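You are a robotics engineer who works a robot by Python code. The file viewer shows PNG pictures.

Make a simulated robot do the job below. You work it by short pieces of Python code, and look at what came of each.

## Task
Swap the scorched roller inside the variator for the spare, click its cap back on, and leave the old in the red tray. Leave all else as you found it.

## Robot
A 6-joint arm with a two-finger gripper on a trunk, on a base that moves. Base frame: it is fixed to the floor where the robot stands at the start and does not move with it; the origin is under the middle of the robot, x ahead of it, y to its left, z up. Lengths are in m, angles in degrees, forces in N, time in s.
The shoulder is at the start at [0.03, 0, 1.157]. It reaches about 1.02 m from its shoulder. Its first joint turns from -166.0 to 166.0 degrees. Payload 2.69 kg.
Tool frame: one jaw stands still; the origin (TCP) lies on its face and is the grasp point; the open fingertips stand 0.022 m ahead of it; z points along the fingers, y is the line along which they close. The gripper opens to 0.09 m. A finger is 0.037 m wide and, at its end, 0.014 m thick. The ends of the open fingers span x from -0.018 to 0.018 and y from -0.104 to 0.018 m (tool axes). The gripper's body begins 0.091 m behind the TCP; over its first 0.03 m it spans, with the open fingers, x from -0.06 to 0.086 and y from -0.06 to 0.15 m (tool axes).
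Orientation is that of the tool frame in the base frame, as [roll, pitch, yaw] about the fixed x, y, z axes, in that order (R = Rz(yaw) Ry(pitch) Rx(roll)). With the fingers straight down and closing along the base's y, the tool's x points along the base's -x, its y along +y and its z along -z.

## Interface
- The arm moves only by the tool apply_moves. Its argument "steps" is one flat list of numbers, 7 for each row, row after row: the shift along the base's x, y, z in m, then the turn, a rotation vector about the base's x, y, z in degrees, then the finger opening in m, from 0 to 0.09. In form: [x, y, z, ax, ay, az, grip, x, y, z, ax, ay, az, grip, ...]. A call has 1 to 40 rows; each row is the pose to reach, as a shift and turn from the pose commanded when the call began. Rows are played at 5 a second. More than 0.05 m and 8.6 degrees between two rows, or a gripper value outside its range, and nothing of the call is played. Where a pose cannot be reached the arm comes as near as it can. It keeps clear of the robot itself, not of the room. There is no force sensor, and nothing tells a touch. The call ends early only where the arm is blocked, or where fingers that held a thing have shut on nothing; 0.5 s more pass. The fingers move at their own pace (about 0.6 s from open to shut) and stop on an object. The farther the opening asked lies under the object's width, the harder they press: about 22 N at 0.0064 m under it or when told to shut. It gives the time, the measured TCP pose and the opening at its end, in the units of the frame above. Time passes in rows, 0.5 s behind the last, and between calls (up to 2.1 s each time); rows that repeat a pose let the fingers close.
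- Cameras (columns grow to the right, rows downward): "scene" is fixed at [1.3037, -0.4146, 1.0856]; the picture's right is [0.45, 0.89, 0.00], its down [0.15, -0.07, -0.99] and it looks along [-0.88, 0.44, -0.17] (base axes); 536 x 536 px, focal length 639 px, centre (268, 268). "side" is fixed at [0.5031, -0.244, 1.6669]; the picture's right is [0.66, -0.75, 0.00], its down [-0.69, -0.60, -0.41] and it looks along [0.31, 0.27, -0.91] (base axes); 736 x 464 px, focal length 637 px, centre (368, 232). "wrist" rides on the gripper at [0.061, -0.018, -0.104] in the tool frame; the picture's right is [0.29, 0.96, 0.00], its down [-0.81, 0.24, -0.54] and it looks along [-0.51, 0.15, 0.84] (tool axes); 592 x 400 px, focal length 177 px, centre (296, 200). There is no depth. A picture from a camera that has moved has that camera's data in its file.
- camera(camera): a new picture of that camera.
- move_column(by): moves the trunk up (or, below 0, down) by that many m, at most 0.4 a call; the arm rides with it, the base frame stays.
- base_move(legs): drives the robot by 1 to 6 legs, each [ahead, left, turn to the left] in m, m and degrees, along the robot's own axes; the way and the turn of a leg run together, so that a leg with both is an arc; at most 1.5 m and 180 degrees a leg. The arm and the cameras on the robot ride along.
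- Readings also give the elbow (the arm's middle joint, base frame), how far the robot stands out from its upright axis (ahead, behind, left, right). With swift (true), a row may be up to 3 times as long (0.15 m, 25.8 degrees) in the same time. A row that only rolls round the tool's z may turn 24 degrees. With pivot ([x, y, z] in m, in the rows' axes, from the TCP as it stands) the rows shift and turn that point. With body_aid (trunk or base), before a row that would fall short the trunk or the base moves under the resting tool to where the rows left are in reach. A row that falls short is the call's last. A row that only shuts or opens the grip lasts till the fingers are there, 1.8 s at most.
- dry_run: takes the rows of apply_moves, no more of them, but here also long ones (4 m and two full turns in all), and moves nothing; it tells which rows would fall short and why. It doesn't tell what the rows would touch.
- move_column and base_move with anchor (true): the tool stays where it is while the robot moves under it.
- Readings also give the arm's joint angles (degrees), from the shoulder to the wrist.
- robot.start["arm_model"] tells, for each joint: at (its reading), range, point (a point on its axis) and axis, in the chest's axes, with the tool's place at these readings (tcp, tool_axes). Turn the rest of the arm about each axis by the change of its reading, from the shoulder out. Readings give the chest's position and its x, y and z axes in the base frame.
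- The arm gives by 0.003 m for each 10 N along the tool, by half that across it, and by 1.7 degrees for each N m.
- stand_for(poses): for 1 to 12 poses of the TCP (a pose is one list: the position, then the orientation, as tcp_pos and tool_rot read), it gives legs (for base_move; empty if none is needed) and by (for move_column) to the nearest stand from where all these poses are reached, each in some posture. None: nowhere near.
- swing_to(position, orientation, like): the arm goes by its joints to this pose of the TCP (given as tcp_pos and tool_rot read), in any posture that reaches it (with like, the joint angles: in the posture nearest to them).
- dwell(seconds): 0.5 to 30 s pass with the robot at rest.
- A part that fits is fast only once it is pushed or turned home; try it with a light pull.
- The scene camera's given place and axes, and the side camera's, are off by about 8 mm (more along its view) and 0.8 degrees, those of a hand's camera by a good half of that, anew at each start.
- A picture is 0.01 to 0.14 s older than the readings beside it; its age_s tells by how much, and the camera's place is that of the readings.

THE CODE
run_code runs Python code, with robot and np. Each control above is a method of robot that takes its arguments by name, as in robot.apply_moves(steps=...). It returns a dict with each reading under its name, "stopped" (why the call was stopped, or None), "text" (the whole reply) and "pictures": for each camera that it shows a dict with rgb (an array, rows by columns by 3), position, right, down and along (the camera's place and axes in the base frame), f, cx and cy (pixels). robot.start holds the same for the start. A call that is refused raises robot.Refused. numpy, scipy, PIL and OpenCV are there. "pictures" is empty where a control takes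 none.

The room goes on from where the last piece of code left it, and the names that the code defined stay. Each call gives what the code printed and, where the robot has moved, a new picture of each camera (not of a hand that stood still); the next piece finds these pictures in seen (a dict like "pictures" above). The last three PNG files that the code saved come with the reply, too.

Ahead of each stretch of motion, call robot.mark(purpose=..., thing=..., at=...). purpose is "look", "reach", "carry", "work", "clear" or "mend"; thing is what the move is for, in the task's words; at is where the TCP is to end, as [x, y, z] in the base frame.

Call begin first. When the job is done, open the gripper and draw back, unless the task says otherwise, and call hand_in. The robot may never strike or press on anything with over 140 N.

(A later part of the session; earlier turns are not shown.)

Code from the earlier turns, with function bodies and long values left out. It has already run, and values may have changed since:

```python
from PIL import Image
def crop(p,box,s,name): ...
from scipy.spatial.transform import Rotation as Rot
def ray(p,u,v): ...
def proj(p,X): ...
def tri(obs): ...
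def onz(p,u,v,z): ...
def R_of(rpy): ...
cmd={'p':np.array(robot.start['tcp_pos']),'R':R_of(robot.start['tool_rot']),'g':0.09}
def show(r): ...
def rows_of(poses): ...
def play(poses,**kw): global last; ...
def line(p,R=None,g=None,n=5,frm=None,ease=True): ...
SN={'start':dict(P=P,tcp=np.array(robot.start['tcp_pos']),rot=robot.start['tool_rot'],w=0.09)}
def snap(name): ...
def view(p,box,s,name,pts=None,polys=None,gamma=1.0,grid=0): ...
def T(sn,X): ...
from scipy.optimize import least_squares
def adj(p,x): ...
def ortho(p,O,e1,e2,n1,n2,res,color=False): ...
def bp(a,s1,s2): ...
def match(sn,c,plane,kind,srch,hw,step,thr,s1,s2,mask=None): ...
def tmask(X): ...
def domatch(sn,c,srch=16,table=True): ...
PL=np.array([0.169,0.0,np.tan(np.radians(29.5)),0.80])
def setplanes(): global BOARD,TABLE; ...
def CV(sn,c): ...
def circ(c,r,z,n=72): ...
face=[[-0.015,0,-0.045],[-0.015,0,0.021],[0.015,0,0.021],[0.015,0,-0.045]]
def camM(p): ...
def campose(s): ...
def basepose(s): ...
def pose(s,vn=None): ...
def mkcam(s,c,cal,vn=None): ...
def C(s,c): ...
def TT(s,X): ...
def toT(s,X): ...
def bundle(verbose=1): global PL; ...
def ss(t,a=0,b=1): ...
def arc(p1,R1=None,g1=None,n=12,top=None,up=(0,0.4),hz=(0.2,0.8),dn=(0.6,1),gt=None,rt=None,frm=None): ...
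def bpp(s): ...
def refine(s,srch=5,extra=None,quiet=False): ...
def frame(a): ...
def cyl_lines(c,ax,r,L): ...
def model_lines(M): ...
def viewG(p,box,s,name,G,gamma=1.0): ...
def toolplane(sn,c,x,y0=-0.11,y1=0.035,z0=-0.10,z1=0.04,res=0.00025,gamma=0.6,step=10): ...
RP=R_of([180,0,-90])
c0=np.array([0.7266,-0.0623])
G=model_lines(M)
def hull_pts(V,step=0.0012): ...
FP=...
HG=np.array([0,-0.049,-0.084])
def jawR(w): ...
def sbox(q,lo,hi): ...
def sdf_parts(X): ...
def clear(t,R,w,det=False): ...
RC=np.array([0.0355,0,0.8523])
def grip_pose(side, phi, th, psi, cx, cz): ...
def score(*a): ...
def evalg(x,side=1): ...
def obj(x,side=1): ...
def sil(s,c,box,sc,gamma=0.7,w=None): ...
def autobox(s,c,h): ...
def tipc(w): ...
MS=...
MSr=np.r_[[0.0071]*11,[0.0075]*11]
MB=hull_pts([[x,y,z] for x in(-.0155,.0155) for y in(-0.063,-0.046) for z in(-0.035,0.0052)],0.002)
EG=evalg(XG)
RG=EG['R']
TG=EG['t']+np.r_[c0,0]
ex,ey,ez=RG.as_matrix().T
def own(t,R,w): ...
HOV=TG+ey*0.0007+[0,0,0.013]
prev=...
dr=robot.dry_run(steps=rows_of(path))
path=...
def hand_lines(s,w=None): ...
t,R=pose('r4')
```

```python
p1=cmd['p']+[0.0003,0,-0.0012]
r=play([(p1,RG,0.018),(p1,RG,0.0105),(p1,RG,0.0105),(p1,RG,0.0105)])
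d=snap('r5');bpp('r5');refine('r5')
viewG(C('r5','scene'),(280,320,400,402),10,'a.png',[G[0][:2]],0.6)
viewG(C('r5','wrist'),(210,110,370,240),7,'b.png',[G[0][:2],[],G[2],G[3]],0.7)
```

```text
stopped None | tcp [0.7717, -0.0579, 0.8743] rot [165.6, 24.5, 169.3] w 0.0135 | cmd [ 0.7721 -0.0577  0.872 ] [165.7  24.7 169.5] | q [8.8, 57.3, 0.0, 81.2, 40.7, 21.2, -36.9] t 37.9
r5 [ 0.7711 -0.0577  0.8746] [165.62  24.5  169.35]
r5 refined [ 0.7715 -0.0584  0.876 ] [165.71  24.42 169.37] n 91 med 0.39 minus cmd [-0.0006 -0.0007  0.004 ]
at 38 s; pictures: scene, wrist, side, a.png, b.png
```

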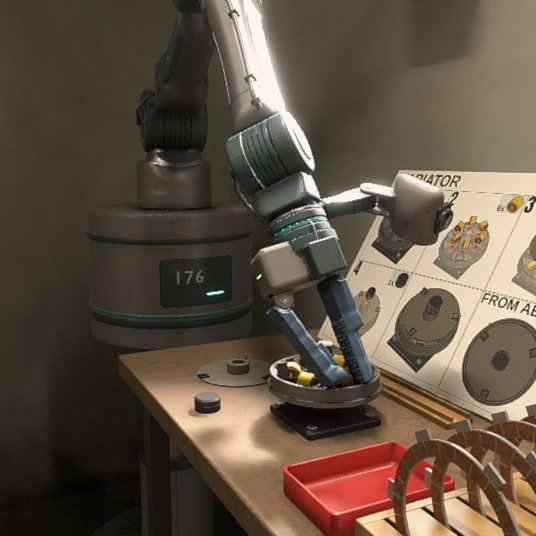

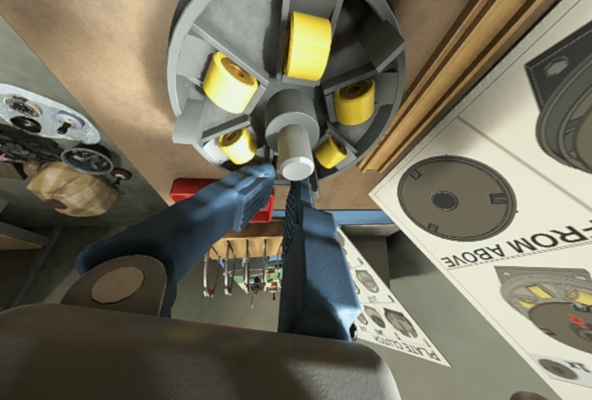

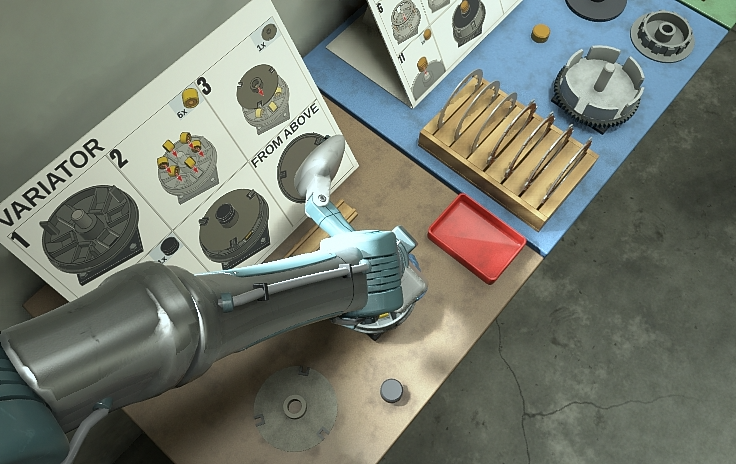

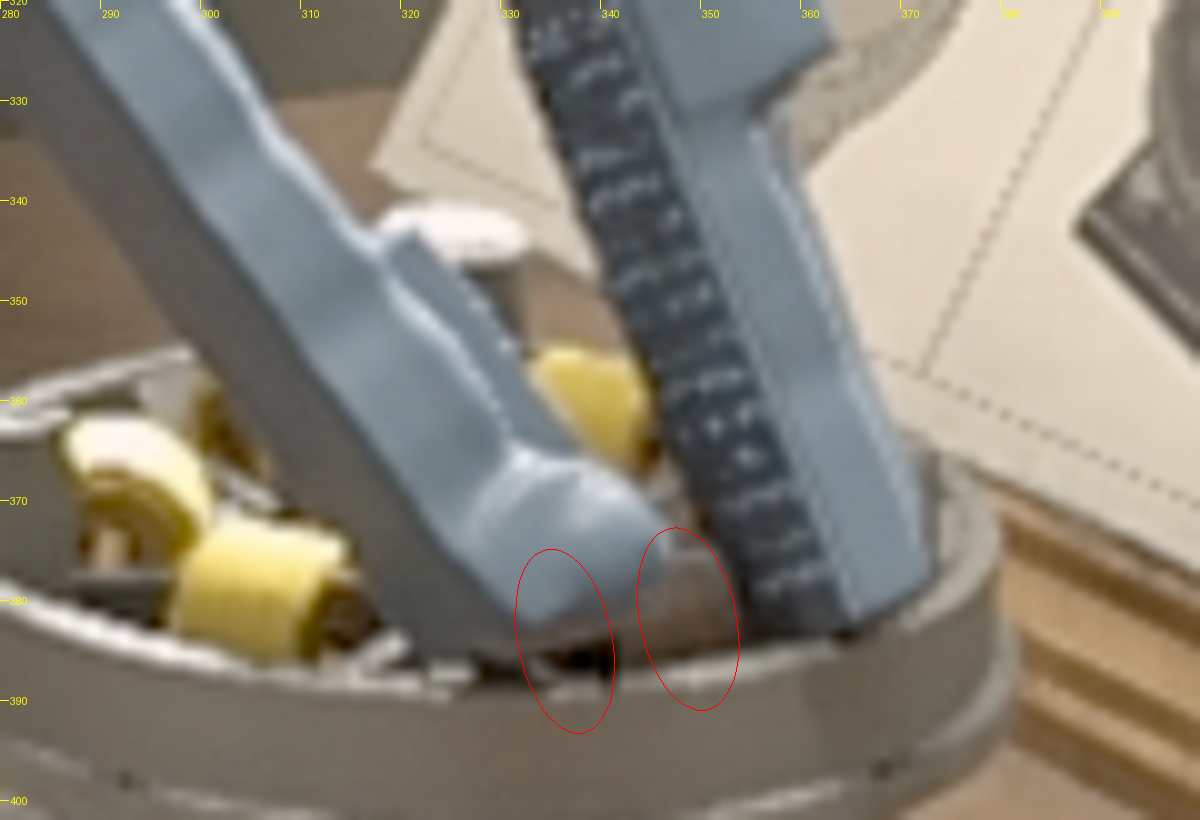

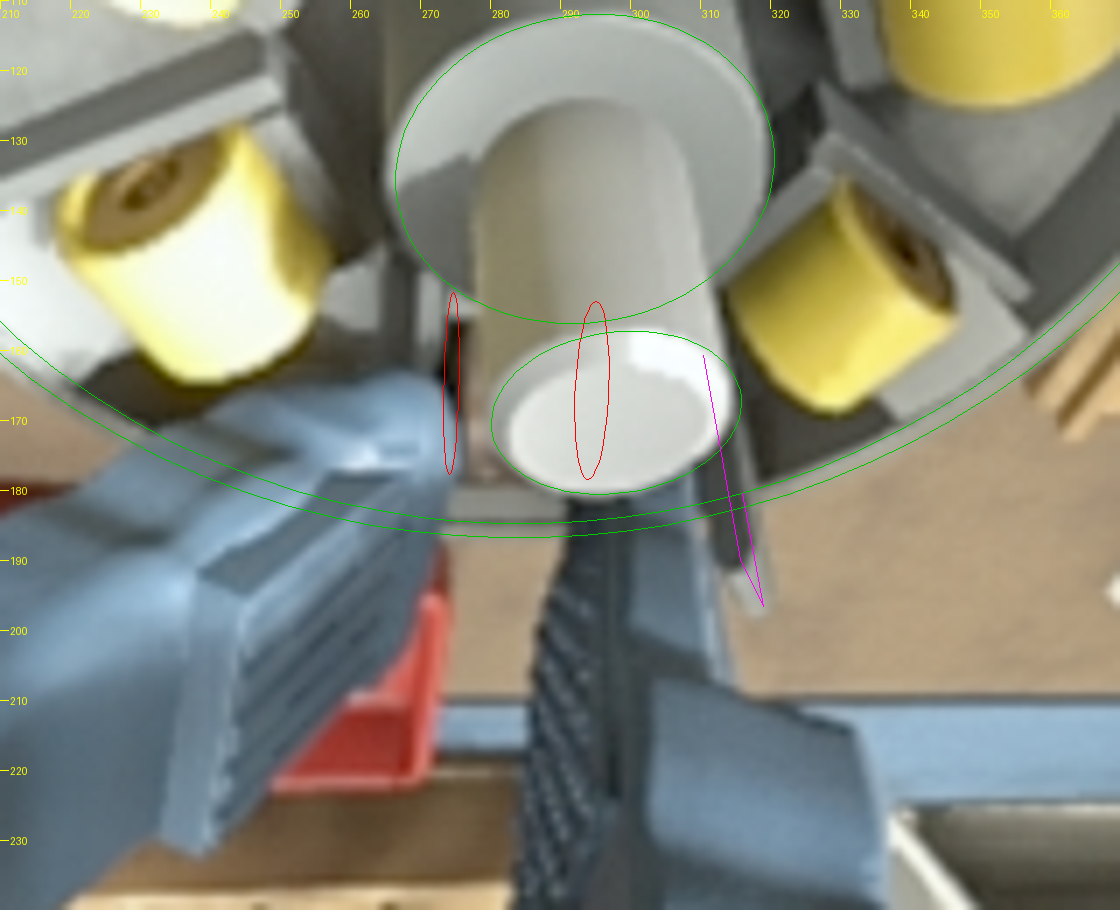

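```python
robot.mark(purpose='carry',thing='scorched roller',at=[0.885,-0.115,0.83])
r=play(line(cmd['p']+[0,0,0.012],n=5))
d=snap('r6');bpp('r6');refine('r6')
viewG(C('r6','scene'),(280,320,400,402),10,'a.png',[G[0][:2]],0.6)
viewG(C('r6','wrist'),(210,110,370,240),7,'b.png',[G[0][:2],[],G[2],G[3]],0.7)
for uv in [(428,231),(462,194),(526,241),(491,280)]: print('tray',onz(C('start','side'),*uv,0.823))
print(tri([(C('start','scene'),(284,468)),(C('start','side'),(491,280))]))
```

```text
stopped None | tcp [0.7709, -0.0583, 0.8863] rot [165.6, 24.5, 169.3] w 0.0135 | cmd [ 0.7721 -0.0577  0.884 ] [165.7  24.7 169.5] | q [8.8, 56.2, 0.0, 81.6, 39.6, 21.7, -35.7] t 39.3
r6 [ 0.7713 -0.0581  0.8862] [165.62  24.49 169.37]
r6 refined [ 0.7718 -0.0579  0.8866] [165.71  24.42 169.38] n 102 med 0.35 minus cmd [-0.0003 -0.0002  0.0026]
tray [ 0.8508 -0.0628  0.823 ]
tray [ 0.9307 -0.0633  0.823 ]
tray [ 0.9303 -0.1787  0.823 ]
tray [ 0.8497 -0.1759  0.823 ]
(array([ 0.8493, -0.1765,  0.8232]), [array([ 0.7, -0.2]), array([0.2, 0.4])])
at 39 s; pictures: scene, wrist, side, a.png, b.png
```

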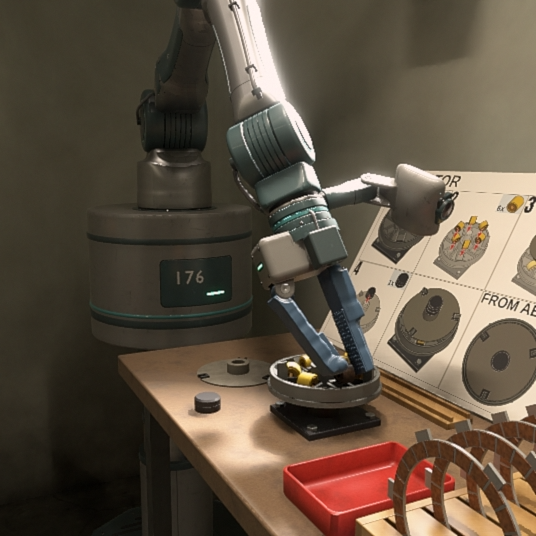

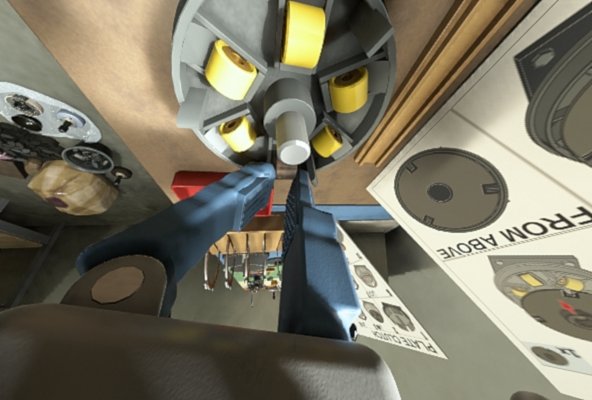

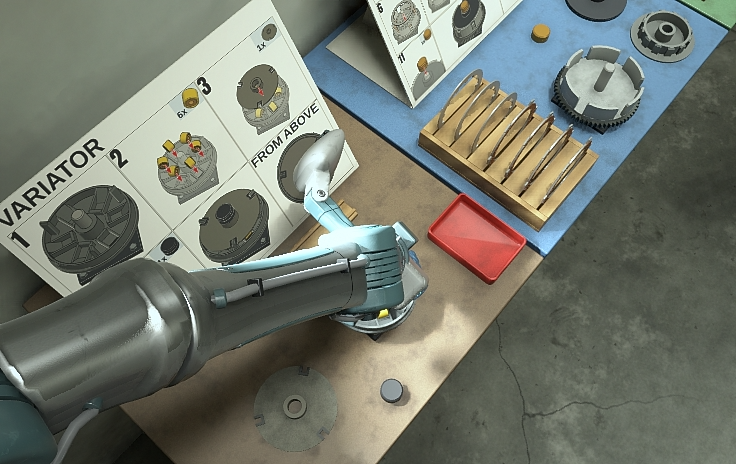

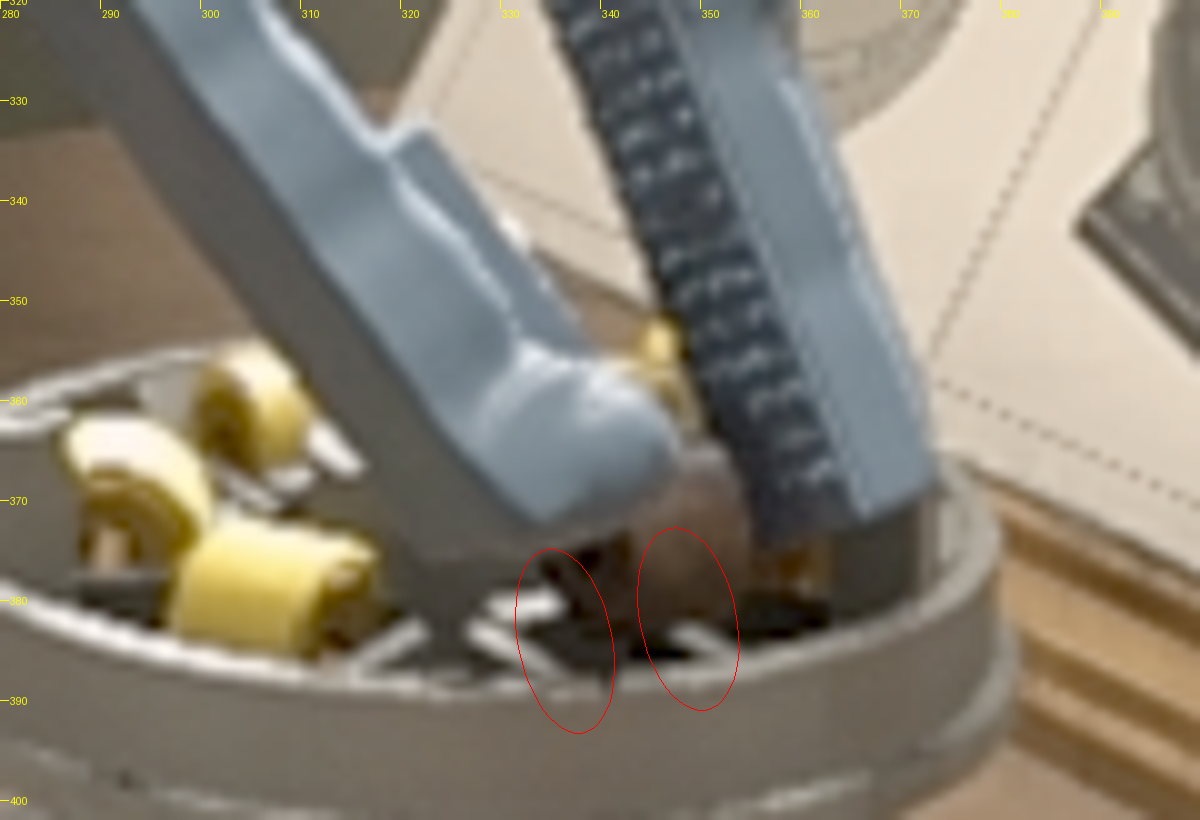

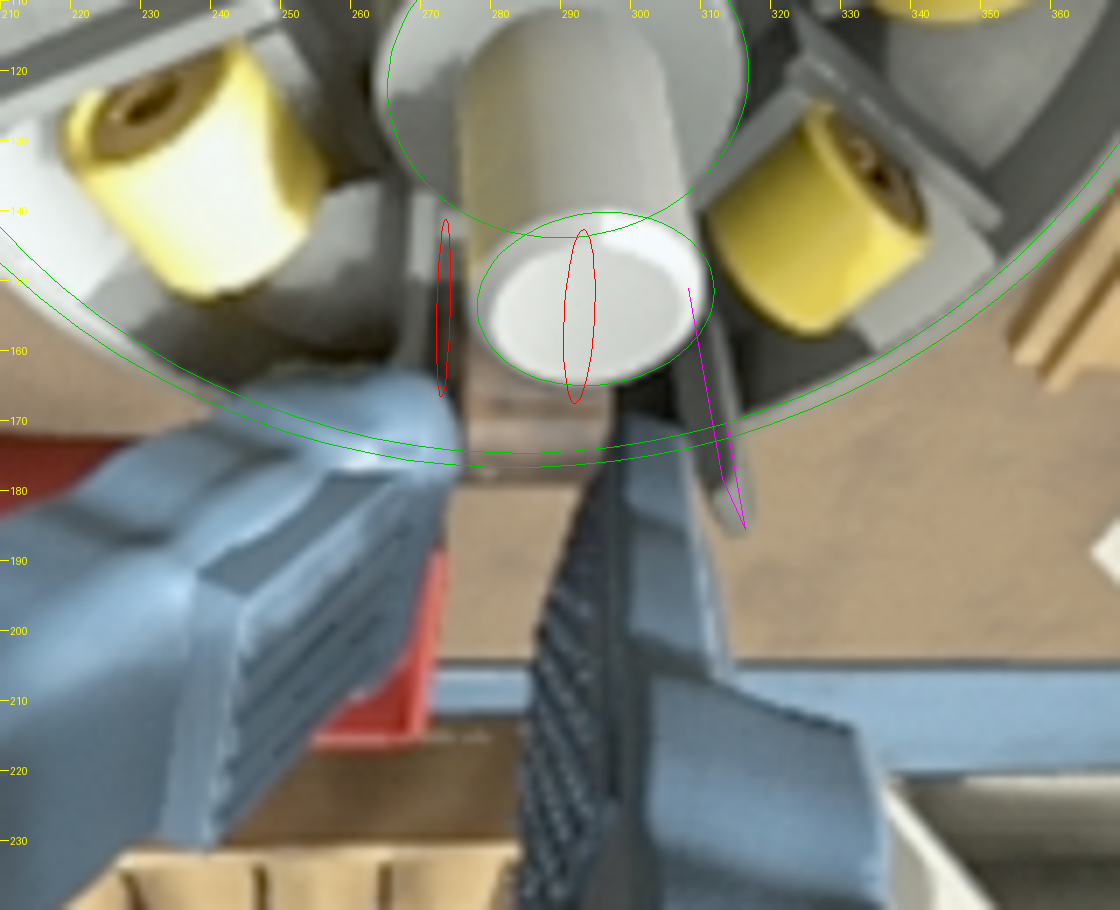

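```python
ROL_T=toT('r5',np.r_[c0,0]+RC+[0,0.001,0]); ROL_AX=pose('r5')[1].inv().apply([0,1,0])
def boxpts(lo,hi,st=0.006): return hull_pts([[x,y,z] for x in(lo[0],hi[0]) for y in(lo[1],hi[1]) for z in(lo[2],hi[2])],st)
BODY=np.vstack([boxpts([0.045,-0.045,-0.135],[0.09,0.005,-0.089]),boxpts([-0.062,-0.062,-0.14],[0.04,0.035,-0.089]),
   hull_pts([[x,y,z] for x in(-0.052,0.052) for y,z in[(0.105,-0.115),(0.12,-0.092),(0.137,-0.087),(0.157,-0.10),(0.157,-0.12),(0.128,-0.172),(0.11,-0.15)]],0.006)])
MUP=hull_pts([[x,y,z] for x in(-.0165,.0165) for y in(-0.063,-0.046) for z in(-0.09,-0.035)],0.005)
def allpts(w):
    J=jawR(w);X=np.vstack([FP,HG+J.apply(MB-HG),HG+J.apply(MUP-HG),BODY,HG+J.apply(MS-HG)]);rad=np.zeros(len(X));rad[-len(MS):]=MSr;return X,rad
def world_clear(t,R,w,extra=None):
    X,rad=allpts(w)
    if extra is not None: X=np.vstack([X,extra]);rad=np.r_[rad,np.zeros(len(extra))]
    X=t+R.apply(X);q=X-np.r_[c0,0];o=sdf_parts(q);o.pop('floor')
    r_=np.hypot(q[:,0],q[:,1]);v=np.minimum.reduce(list(o.values())+[sbox(np.c_[r_,X[:,2]],[-1,0],[0.062,0.843])])
    for a in(150,270):
        er,et=frame(a);v=np.minimum(v,sbox(np.c_[q@er,q@et,q[:,2]],[0.0458,-0.0016,0],[0.057,0.0016,0.8712]))
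    tr=np.minimum.reduce([sbox(X,[0.848,-0.18,0],[0.853,-0.061,0.8235]),sbox(X,[0.927,-0.18,0],[0.932,-0.061,0.8235]),sbox(X,[0.848,-0.18,0],[0.932,-0.174,0.8235]),sbox(X,[0.848,-0.066,0],[0.932,-0.061,0.8235])])
    bd=(-(X[:,1]-PL[0])+PL[2]*(X[:,2]-0.9255))/np.hypot(1,PL[2])
    return {k:round(1e3*float((a-rad).min()),1) for k,a in dict(var=v,tray=tr,board=bd,table=X[:,2]-0.8).items()}
rolp=toT('r5',np.vstack(cyl_lines(np.r_[c0,0]+RC+[0,0.001,0],[0,1,0],0.0095,0.0152)))
RT=Rot.from_euler('z',-10,degrees=True)*Rot.from_euler('y',-5,degrees=True)*RG
TT_=np.array([0.884,-0.105,0.8132])-RT.apply(ROL_T);print(TT_,np.linalg.norm(TT_-0.238*RT.apply([0,0,1])-[0.03,0,1.157]))
path=arc(TT_-[0,0,0.0015],RT,n=18,top=0.908,up=(0,0.25),hz=(0.15,0.72),dn=(0.52,1))
for p,R,g in path: print(p,world_clear(p,R,0.0135,rolp))
print('open',world_clear(TT_,RT,0.024))
print(robot.dry_run(steps=rows_of(path))['text'])
```

```text
[ 0.8916 -0.1033  0.8377] 0.752888427194988
[ 0.7721 -0.0577  0.887 ] {'var': 2.2, 'tray': 73.5, 'board': 95.1, 'table': 53.8}
[ 0.7721 -0.0577  0.894 ] {'var': 2.8, 'tray': 78.5, 'board': 98.6, 'table': 60.8}
[ 0.7724 -0.0578  0.9018] {'var': 7.9, 'tray': 84.2, 'board': 102.5, 'table': 68.5}
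[ 0.7774 -0.0597  0.9072] {'var': 14.5, 'tray': 85.6, 'board': 106.2, 'table': 73.9}
[ 0.7874 -0.0636  0.908 ] {'var': 17.1, 'tray': 81.2, 'board': 108.6, 'table': 74.7}
[ 0.8012 -0.0688  0.908 ] {'var': 10.2, 'tray': 72.6, 'board': 111.3, 'table': 74.6}
[ 0.8175 -0.075   0.908 ] {'var': 15.2, 'tray': 62.3, 'board': 114.5, 'table': 74.5}
[ 0.8348 -0.0817  0.908 ] {'var': 29.7, 'tray': 54.4, 'board': 118.1, 'table': 74.4}
[ 0.8519 -0.0882  0.908 ] {'var': 37.7, 'tray': 50.8, 'board': 121.6, 'table': 74.3}
[ 0.8675 -0.0941  0.9069] {'var': 45.1, 'tray': 49.8, 'board': 124.4, 'table': 73.1}
[ 0.8802 -0.099   0.9012] {'var': 48.3, 'tray': 46.9, 'board': 124.3, 'table': 67.3}
[ 0.8887 -0.1022  0.892 ] {'var': 39.4, 'tray': 42.1, 'board': 121.5, 'table': 58.0}
[ 0.8916 -0.1033  0.8805] {'var': 28.7, 'tray': 34.6, 'board': 116.4, 'table': 46.5}
[ 0.8916 -0.1033  0.8681] {'var': 18.6, 'tray': 26.5, 'board': 110.2, 'table': 34.1}
[ 0.8916 -0.1033  0.8561] {'var': 13.3, 'tray': 21.5, 'board': 104.3, 'table': 22.2}
[ 0.8916 -0.1033  0.8459] {'var': 7.9, 'tray': 16.5, 'board': 99.2, 'table': 12.0}
[ 0.8916 -0.1033  0.8388] {'var': 5.3, 'tray': 11.7, 'board': 95.6, 'table': 4.9}
[ 0.8916 -0.1033  0.8362] {'var': 4.6, 'tray': 10.4, 'board': 94.3, 'table': 2.2}
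open {'var': 5.3, 'tray': 10.3, 'board': 95.0, 'table': 10.0}
every row is in reach
at 39 s; pictures: scene, wrist, side
```

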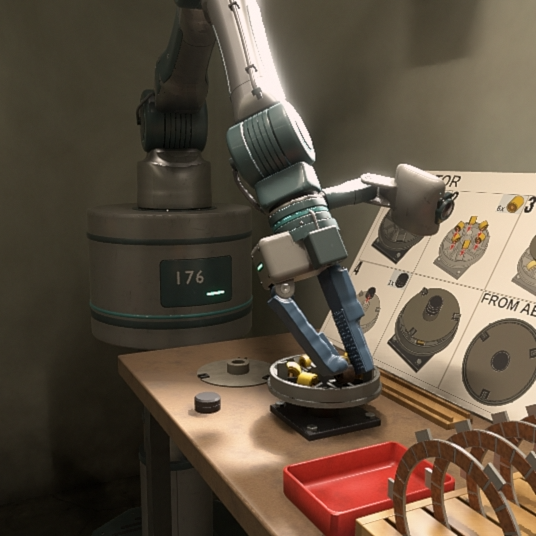

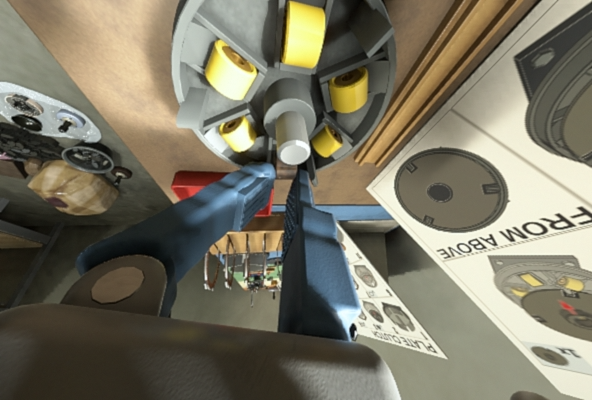

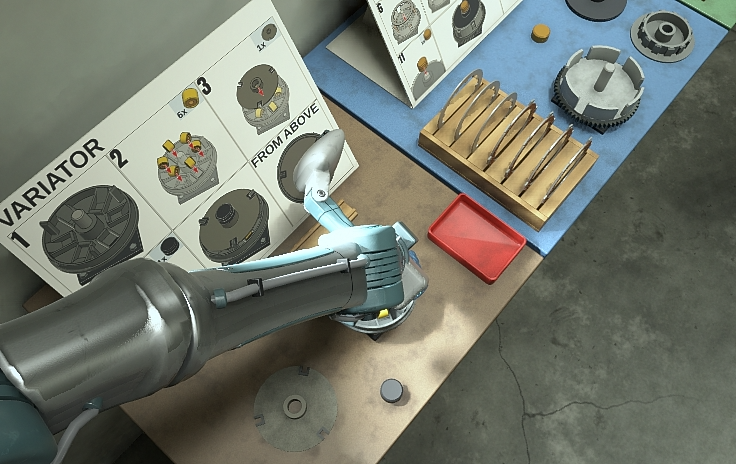

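```python
for yz,ly,y in[(-10,-5,-0.135),(-5,-5,-0.13),(-5,-3,-0.125),(0,-5,-0.125),(-10,-3,-0.13)]:
    RT=Rot.from_euler('z',yz,degrees=True)*Rot.from_euler('y',ly,degrees=True)*RG
    TT_=np.array([0.882,y,0.8132])-RT.apply(ROL_T);print(yz,ly,y,TT_,round(np.linalg.norm(TT_-0.238*RT.apply([0,0,1])-[0.03,0,1.157]),4),world_clear(TT_,RT,0.022))
```

```text
-10 -5 -0.135 [ 0.8896 -0.1333  0.8377] 0.7564 {'var': 6.6, 'tray': -0.3, 'board': 121.0, 'table': 10.8}
-5 -5 -0.13 [ 0.8894 -0.1277  0.8377] 0.7594 {'var': 7.2, 'tray': 4.4, 'board': 121.2, 'table': 10.8}
-5 -3 -0.125 [ 0.8903 -0.1228  0.8374] 0.7655 {'var': 9.7, 'tray': 8.6, 'board': 118.6, 'table': 10.8}
0 -5 -0.125 [ 0.8892 -0.122   0.8377] 0.7632 {'var': 10.7, 'tray': 8.7, 'board': 122.5, 'table': 10.8}
-10 -3 -0.13 [ 0.8904 -0.1285  0.8374] 0.7626 {'var': 9.4, 'tray': 3.7, 'board': 118.7, 'table': 10.8}
at 39 s; pictures: none, as the robot has not moved
```

```python
RT=Rot.from_euler('z',-2,degrees=True)*Rot.from_euler('y',-2.5,degrees=True)*RG
TT_=np.array([0.882,-0.117,0.8132])-RT.apply(ROL_T);print(TT_,np.linalg.norm(TT_-0.238*RT.apply([0,0,1])-[0.03,0,1.157]),world_clear(TT_,RT,0.022))
path=arc(TT_-[0,0,0.001],RT,n=18,top=0.910,up=(0,0.25),hz=(0.15,0.72),dn=(0.52,1))
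dr=robot.dry_run(steps=rows_of(path));print(dr['text'])
if 'every row is in reach' in dr['text']:
    r=play(path)
    d=snap('r7');bpp('r7')
    view(C('r7','scene'),(250,330,470,536),5,'a.png',gamma=0.7,grid=10)
    view(C('r7','wrist'),(190,90,390,250),6,'b.png',gamma=0.7)
```

```text
[ 0.8904 -0.1143  0.8373] 0.7684018901405909 {'var': 11.6, 'tray': 12.9, 'board': 115.1, 'table': 10.8}
every row is in reach
stopped None | tcp [0.8901, -0.1148, 0.8374] rot [165.4, 27.1, 167.4] w 0.0135 | cmd [ 0.8904 -0.1143  0.8363] [165.1  27.1 167.3] | q [11.4, 79.7, 0.0, 38.8, 24.2, 36.3, -18.7] t 44.1
r7 [ 0.89   -0.1147  0.8376] [165.41  27.1  167.34]
at 44 s; pictures: scene, wrist, side, a.png, b.png
```

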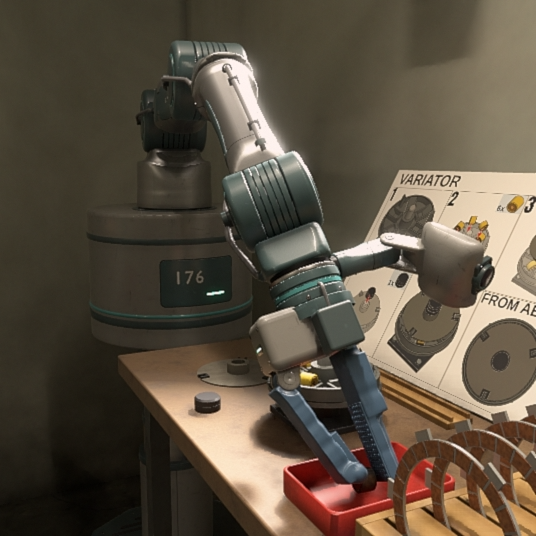

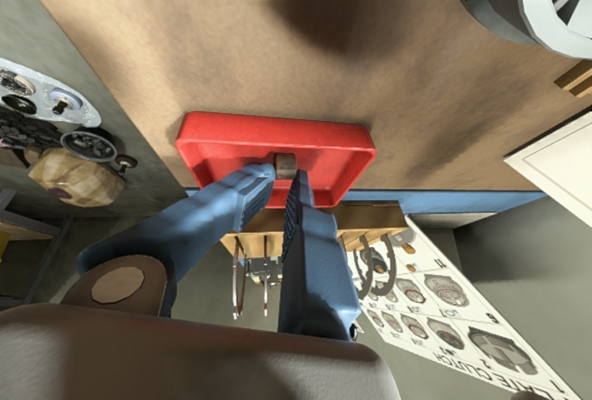

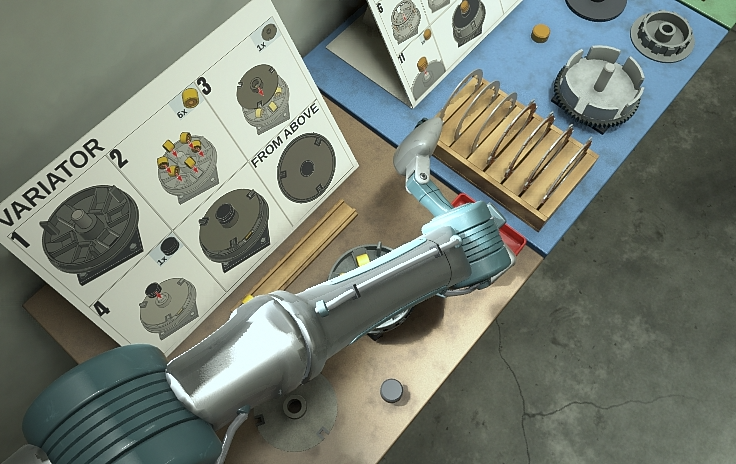

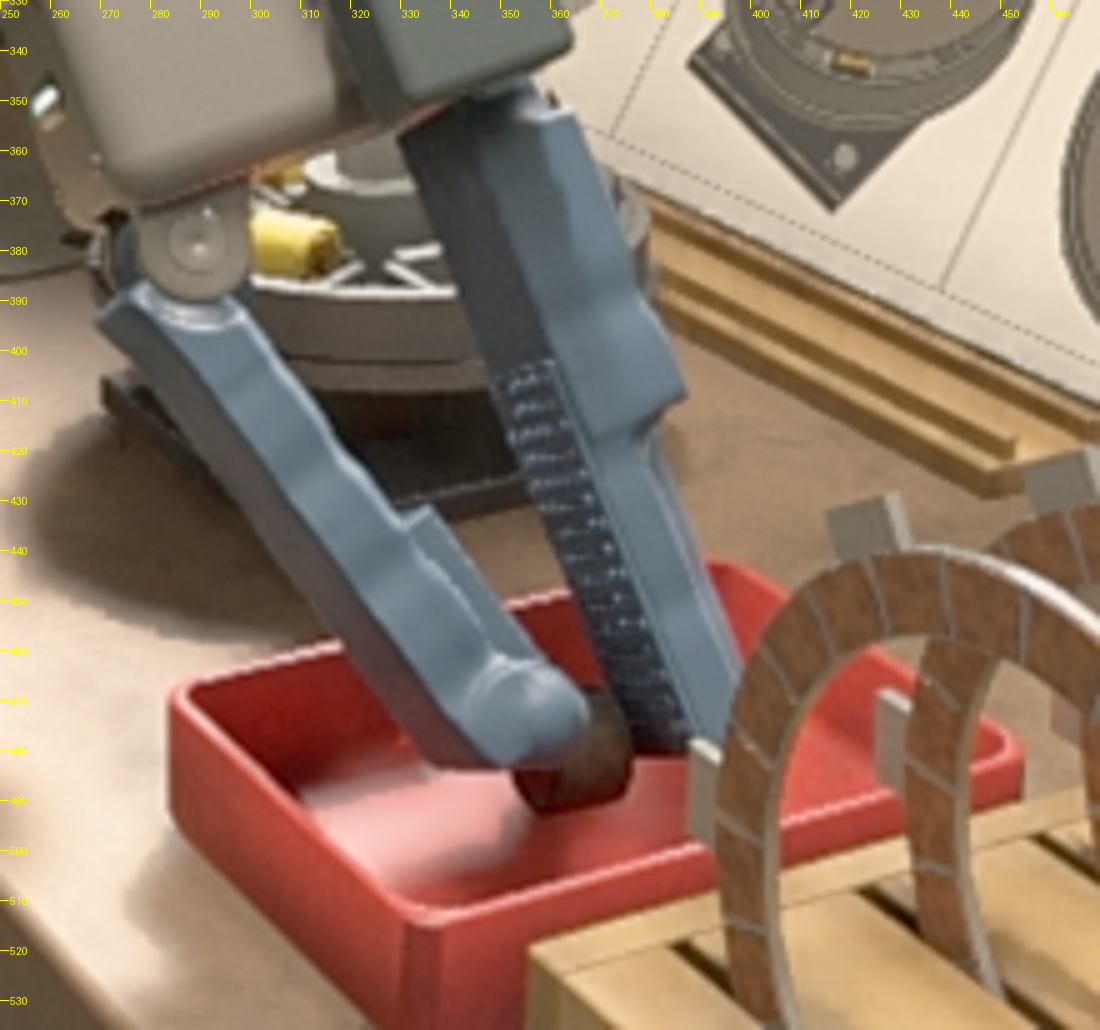

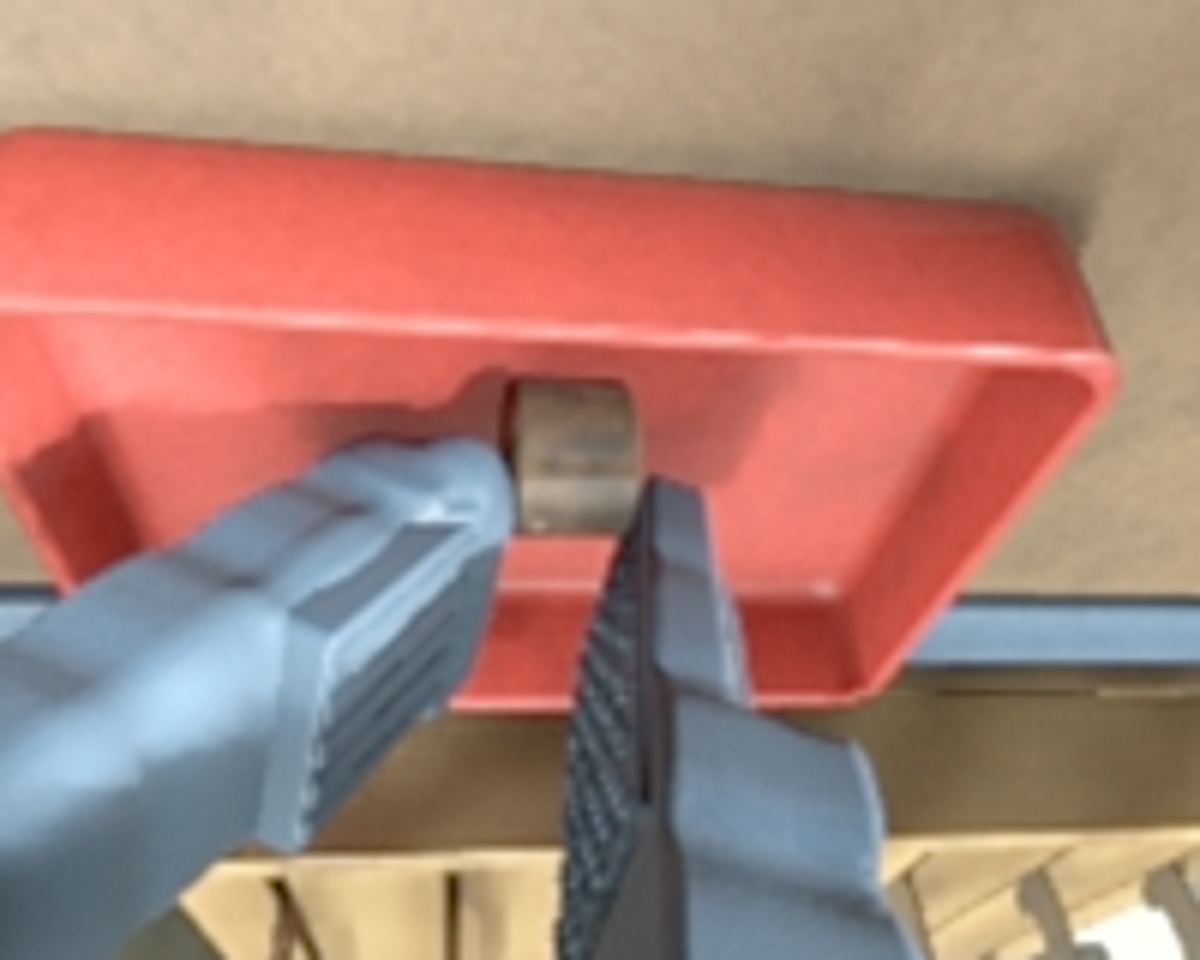

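```python
def ymask(p):
    a=p['rgb'].astype(float)+1;return (np.minimum(a[...,0],a[...,1])-a[...,2])/np.maximum(a[...,0],a[...,1])
SP=np.array([0.6065,0.0555,0.8145])
def rail_lines(x0=0.582,x1=0.815,yc=0.0555,hb=0.0175,zb=0.805,si=0.0095,so=0.0125,zs=0.809):
    prof=[(-hb,0.8),(-hb,zb),(-so,zb),(-so,zs),(-si,zs),(-si,zb),(si,zb),(si,zs),(so,zs),(so,zb),(hb,zb),(hb,0.8)]
    return [[[x,yc+a,b] for a,b in prof] for x in(x0,x1)]
def spare_view(SP,views,rl,name='a.png',h=30,sc=7):
    ims=[]
    for s,c in views:
        p=C(s,c);u,v=proj(p,SP-[0.008,0,0.003]);hh=h if c=='wrist' else h*2//3;box=(int(u-hh),int(v-hh),int(u-hh)+2*hh,int(v-hh)+2*hh)
        ims.append(np.array(viewG(p,box,sc*h/hh,name,[cyl_lines(SP,[1,0,0],0.0095,0.0152),rl],0.8)))
    Image.fromarray(np.vstack([np.hstack(ims[i:i+3]) for i in range(0,len(ims),3)])).save(name)
VS=[('start','side'),('p4','wrist'),('c4','wrist'),('p2','wrist'),('r2','wrist'),('p5','wrist')]
spare_view(SP,VS,rail_lines())
t,R=pose('r7')
viewG(C('r7','wrist'),(250,130,330,200),12,'b.png',[cyl_lines(t+R.apply(ROL_T),R.apply(ROL_AX),0.0095,0.0152)],0.8)
```

```text
at 44 s; pictures: a.png, b.png
```

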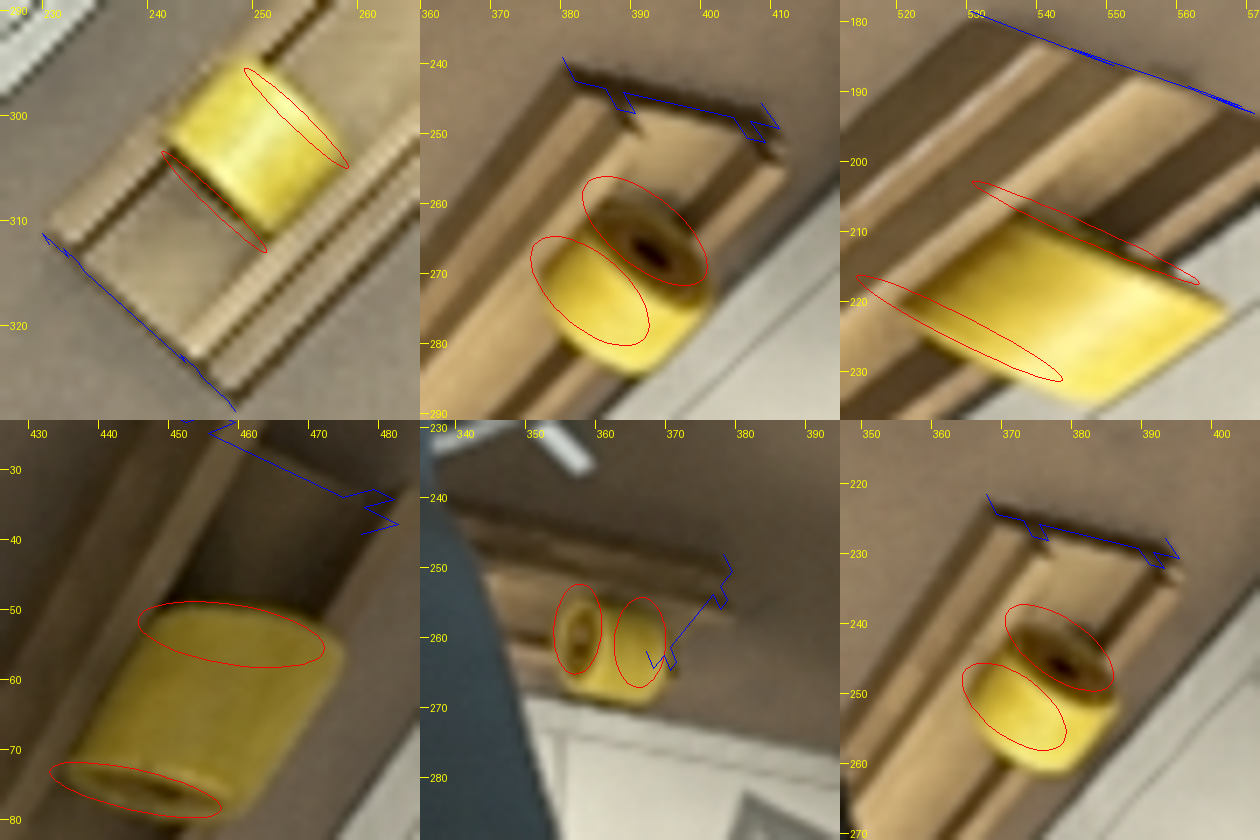

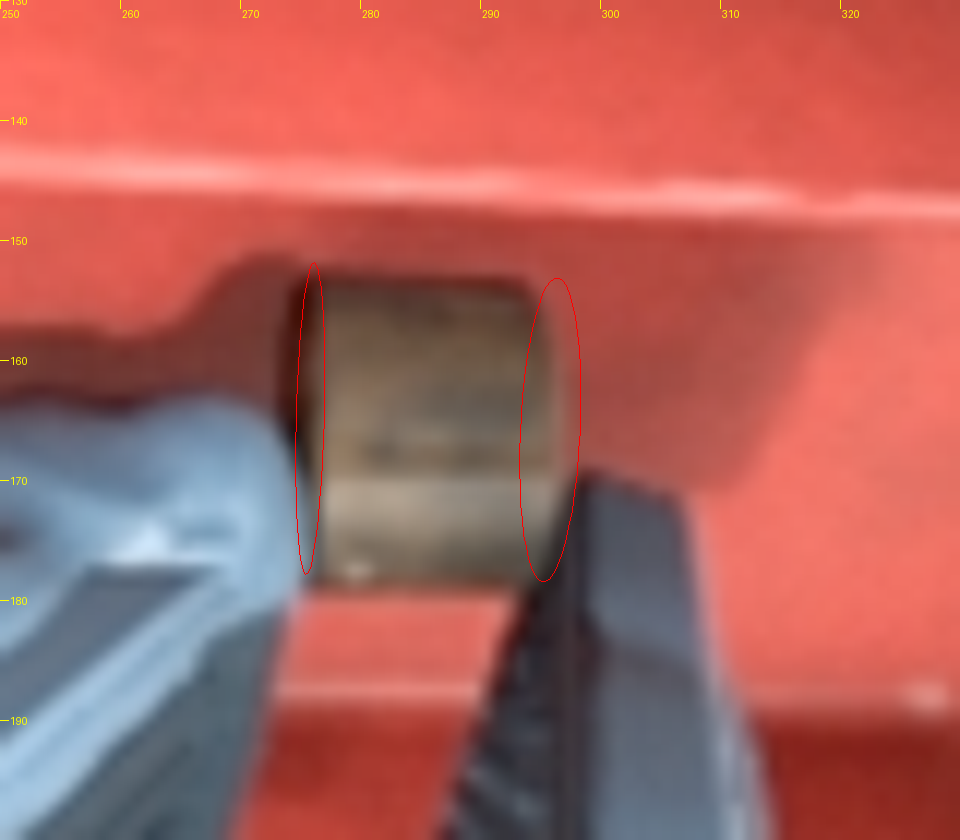

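```python
obs=[(249.7,303.0),(389,272.3),(543.5,221),(455.2,64.8),(362,262.3),(375.6,250.5)]
def silc(p,X):
    uv=proj(p,np.vstack(cyl_lines(X,[1,0,0],0.0095,0.0152)));return (uv.min(0)+uv.max(0))/2
sol=least_squares(lambda X:np.ravel([silc(C(*v),X)-o for v,o in zip(VS,obs)]),SP,x_scale=0.001);SP=sol.x;print(SP,sol.fun.round(1))
spare_view(SP,VS,rail_lines(x0=0.583,yc=SP[1],zb=0.8075,zs=0.812,si=0.0098,so=0.013))
for zr in(90,-90):
  for ly in(0,10,20,25,35):
    RS=Rot.from_euler('z',zr,degrees=True)*Rot.from_euler('y',ly,degrees=True)*RG
    roll_t=RG.inv().apply(RC-EG['t'])
    TS=SP-RS.apply(roll_t)
    X,rad=allpts(0.02);Xw=TS+RS.apply(X)
    print(zr,ly,TS,RS.as_euler('xyz',degrees=True).round(0),world_clear(TS,RS,0.02))
```

```text
[0.6073 0.0552 0.8186] [ 0.7  0.1  0.4 -0.2 -0.2 -0.   0.2  0.2  0.6 -0.5  0.4  0.3]
90 0 [0.6035 0.0648 0.8415] [ 166.   25. -100.] {'var': 25.7, 'tray': 193.2, 'board': 13.9, 'table': 16.2}
90 10 [0.6035 0.0686 0.8395] [ 168.   15. -100.] {'var': 35.4, 'tray': 200.8, 'board': 9.9, 'table': 15.3}
90 20 [0.6035 0.072  0.8368] [ 169.    5. -100.] {'var': 46.7, 'tray': 209.1, 'board': 6.4, 'table': 14.5}
90 25 [0.6035 0.0735 0.8353] [ 170.    0. -100.] {'var': 53.6, 'tray': 213.4, 'board': 4.9, 'table': 14.1}
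90 35 [0.6035 0.0762 0.8318] [ 172.  -10. -100.] {'var': 69.0, 'tray': 222.3, 'board': -3.8, 'table': 8.3}
-90 0 [0.6112 0.0456 0.8415] [166.  25.  80.] {'var': 53.2, 'tray': 213.5, 'board': -34.5, 'table': 16.2}
-90 10 [0.6112 0.0417 0.8395] [168.  15.  80.] {'var': 49.0, 'tray': 199.1, 'board': -15.5, 'table': 15.3}
-90 20 [0.6112 0.0383 0.8368] [169.   5.  80.] {'var': 48.3, 'tray': 184.6, 'board': 5.1, 'table': 14.5}
-90 25 [0.6112 0.0368 0.8353] [170.   0.  80.] {'var': 46.9, 'tray': 177.2, 'board': 15.8, 'table': 14.1}
-90 35 [0.6112 0.0342 0.8318] [172. -10.  80.] {'var': 40.7, 'tray': 162.1, 'board': 34.3, 'table': 8.3}
at 44 s; pictures: a.png
```

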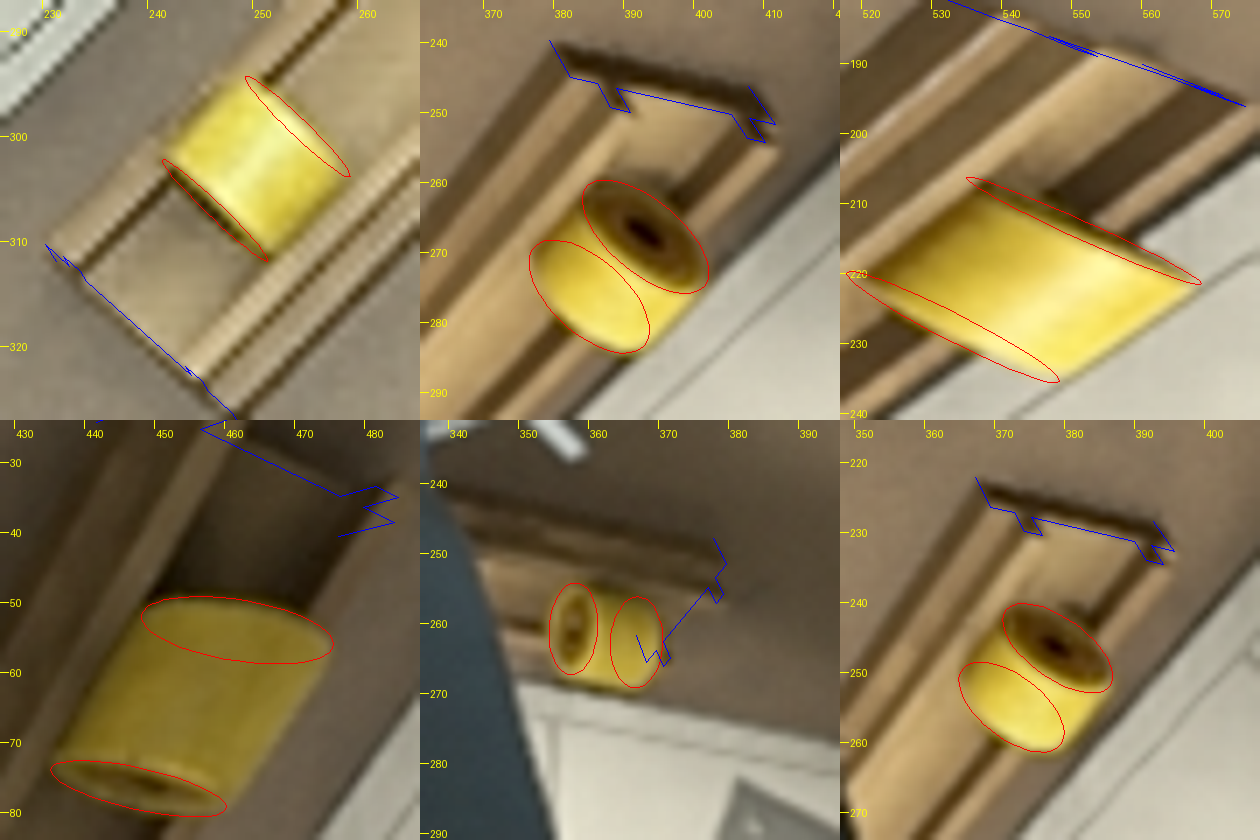

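```python
SP=np.array([0.6072,0.0553,0.8184])
RS=Rot.from_euler('z',90,degrees=True)*RG
roll_t=RG.inv().apply(RC-EG['t']);TS=SP-RS.apply(roll_t);eyS=RS.apply([0,1,0])
p1=cmd['p']+[0,0,-0.0007]
path=[(p1,RT,0.0105),(p1,RT,0.021),(p1+[0,0.0015,0.003],RT,0.021),(p1+[0,0.002,0.013],RT,0.021),(p1+[0,0.002,0.032],RT,0.021)]
path2=arc(TS+eyS*0.001+[0,0,0.014],RS,0.021,n=22,top=0.94,up=(-0.05,0.28),hz=(0.05,0.82),dn=(0.62,1),rt=(0.05,0.85),frm=path[-1])
for p,R,g in path2: print(p,world_clear(p,R,g))
dr=robot.dry_run(steps=rows_of(path+path2));print(dr['text'])
assert 'every row is in reach' in dr['text'] and min(min(world_clear(*q).values()) for q in path2)>12
robot.mark(purpose='clear',thing='scorched roller in the red tray',at=list(path[-1][0]))
r=play(path)
robot.mark(purpose='reach',thing='spare roller',at=list(TS))
r=play(path2)
d=snap('s1');bpp('s1');refine('s1')
RL=rail_lines(x0=0.583,yc=SP[1],zb=0.808,zs=0.812,si=0.0098,so=0.013)
viewG(C('s1','wrist'),(210,100,370,230),7,'a.png',[cyl_lines(SP,[1,0,0],0.0095,0.0152),RL,[],[],hand_lines('s1')],0.8)
view(C('s1','scene'),(250,300,470,536),4,'b.png',gamma=0.8,grid=10)
view(C('s1','side'),(315,180,540,350),5,'c.png',grid=10)
```

```text
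[ 0.8904 -0.1123  0.8823] {'var': 29.7, 'tray': 41.5, 'board': 135.8, 'table': 56.2}
[ 0.888  -0.1109  0.8959] {'var': 37.1, 'tray': 52.3, 'board': 142.2, 'table': 69.8}
[ 0.8803 -0.1061  0.9108] {'var': 45.6, 'tray': 63.9, 'board': 148.3, 'table': 84.7}
[ 0.8679 -0.0985  0.9246] {'var': 50.4, 'tray': 75.5, 'board': 153.5, 'table': 98.6}
[ 0.8516 -0.0885  0.935 ] {'var': 46.3, 'tray': 85.6, 'board': 157.2, 'table': 109.1}
[ 0.832  -0.0764  0.9399] {'var': 37.5, 'tray': 92.1, 'board': 158.9, 'table': 114.0}
[ 0.8099 -0.0628  0.94  ] {'var': 29.7, 'tray': 97.3, 'board': 159.6, 'table': 114.2}
[ 0.7859 -0.048   0.94  ] {'var': 40.0, 'tray': 106.2, 'board': 158.6, 'table': 114.2}
[ 0.7609 -0.0326  0.94  ] {'var': 41.4, 'tray': 117.4, 'board': 149.5, 'table': 114.3}
[ 0.7354 -0.0169  0.94  ] {'var': 33.4, 'tray': 132.7, 'board': 134.7, 'table': 114.3}
[ 0.7102 -0.0014  0.94  ] {'var': 37.4, 'tray': 151.2, 'board': 120.2, 'table': 114.3}
[0.6861 0.0134 0.94  ] {'var': 50.4, 'tray': 171.8, 'board': 106.7, 'table': 114.4}
[0.6637 0.0272 0.94  ] {'var': 56.3, 'tray': 192.1, 'board': 94.5, 'table': 114.4}
[0.6437 0.0395 0.9395] {'var': 67.2, 'tray': 211.1, 'board': 83.7, 'table': 113.9}
[0.6268 0.0499 0.934 ] {'var': 76.0, 'tray': 224.0, 'board': 72.3, 'table': 108.3}
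[0.6139 0.0579 0.9236] {'var': 81.4, 'tray': 230.3, 'board': 60.6, 'table': 97.9}
[0.6055 0.063  0.91  ] {'var': 80.7, 'tray': 226.1, 'board': 49.7, 'table': 84.3}
[0.6024 0.065  0.895 ] {'var': 66.8, 'tray': 218.6, 'board': 40.5, 'table': 69.3}
[0.6024 0.065  0.8803] {'var': 54.3, 'tray': 210.6, 'board': 33.2, 'table': 54.6}
[0.6024 0.065  0.8677] {'var': 44.5, 'tray': 204.6, 'board': 26.8, 'table': 42.0}
[0.6024 0.065  0.8588] {'var': 38.1, 'tray': 200.8, 'board': 22.4, 'table': 33.1}
[0.6024 0.065  0.8555] {'var': 36.0, 'tray': 199.5, 'board': 20.7, 'table': 29.8}
every row is in reach
stopped None | tcp [0.8902, -0.1136, 0.8698] rot [165.3, 27.1, 167.3] w 0.0203 | cmd [ 0.8904 -0.1123  0.8676] [165.1  27.1 167.3] | q [11.2, 76.2, 0.0, 41.2, 23.4, 37.3, -17.7] t 45.8
stopped None | tcp [0.6024, 0.0657, 0.8569] rot [165.6, 24.8, -100.6] w 0.0203 | cmd [0.6024 0.065  0.8555] [ 165.7   24.7 -100.5] | q [3.8, 56.2, 0.0, 88.1, 32.7, 53.0, -110.4] t 51.2
s1 [0.6022 0.0655 0.8566] [ 165.61   24.76 -100.55]
s1 refined [0.6016 0.0649 0.8564] [ 165.66   24.77 -100.48] n 96 med 0.4 minus cmd [-0.0007 -0.0001  0.0009]
at 51 s; pictures: scene, wrist, side, a.png, b.png, c.png
```

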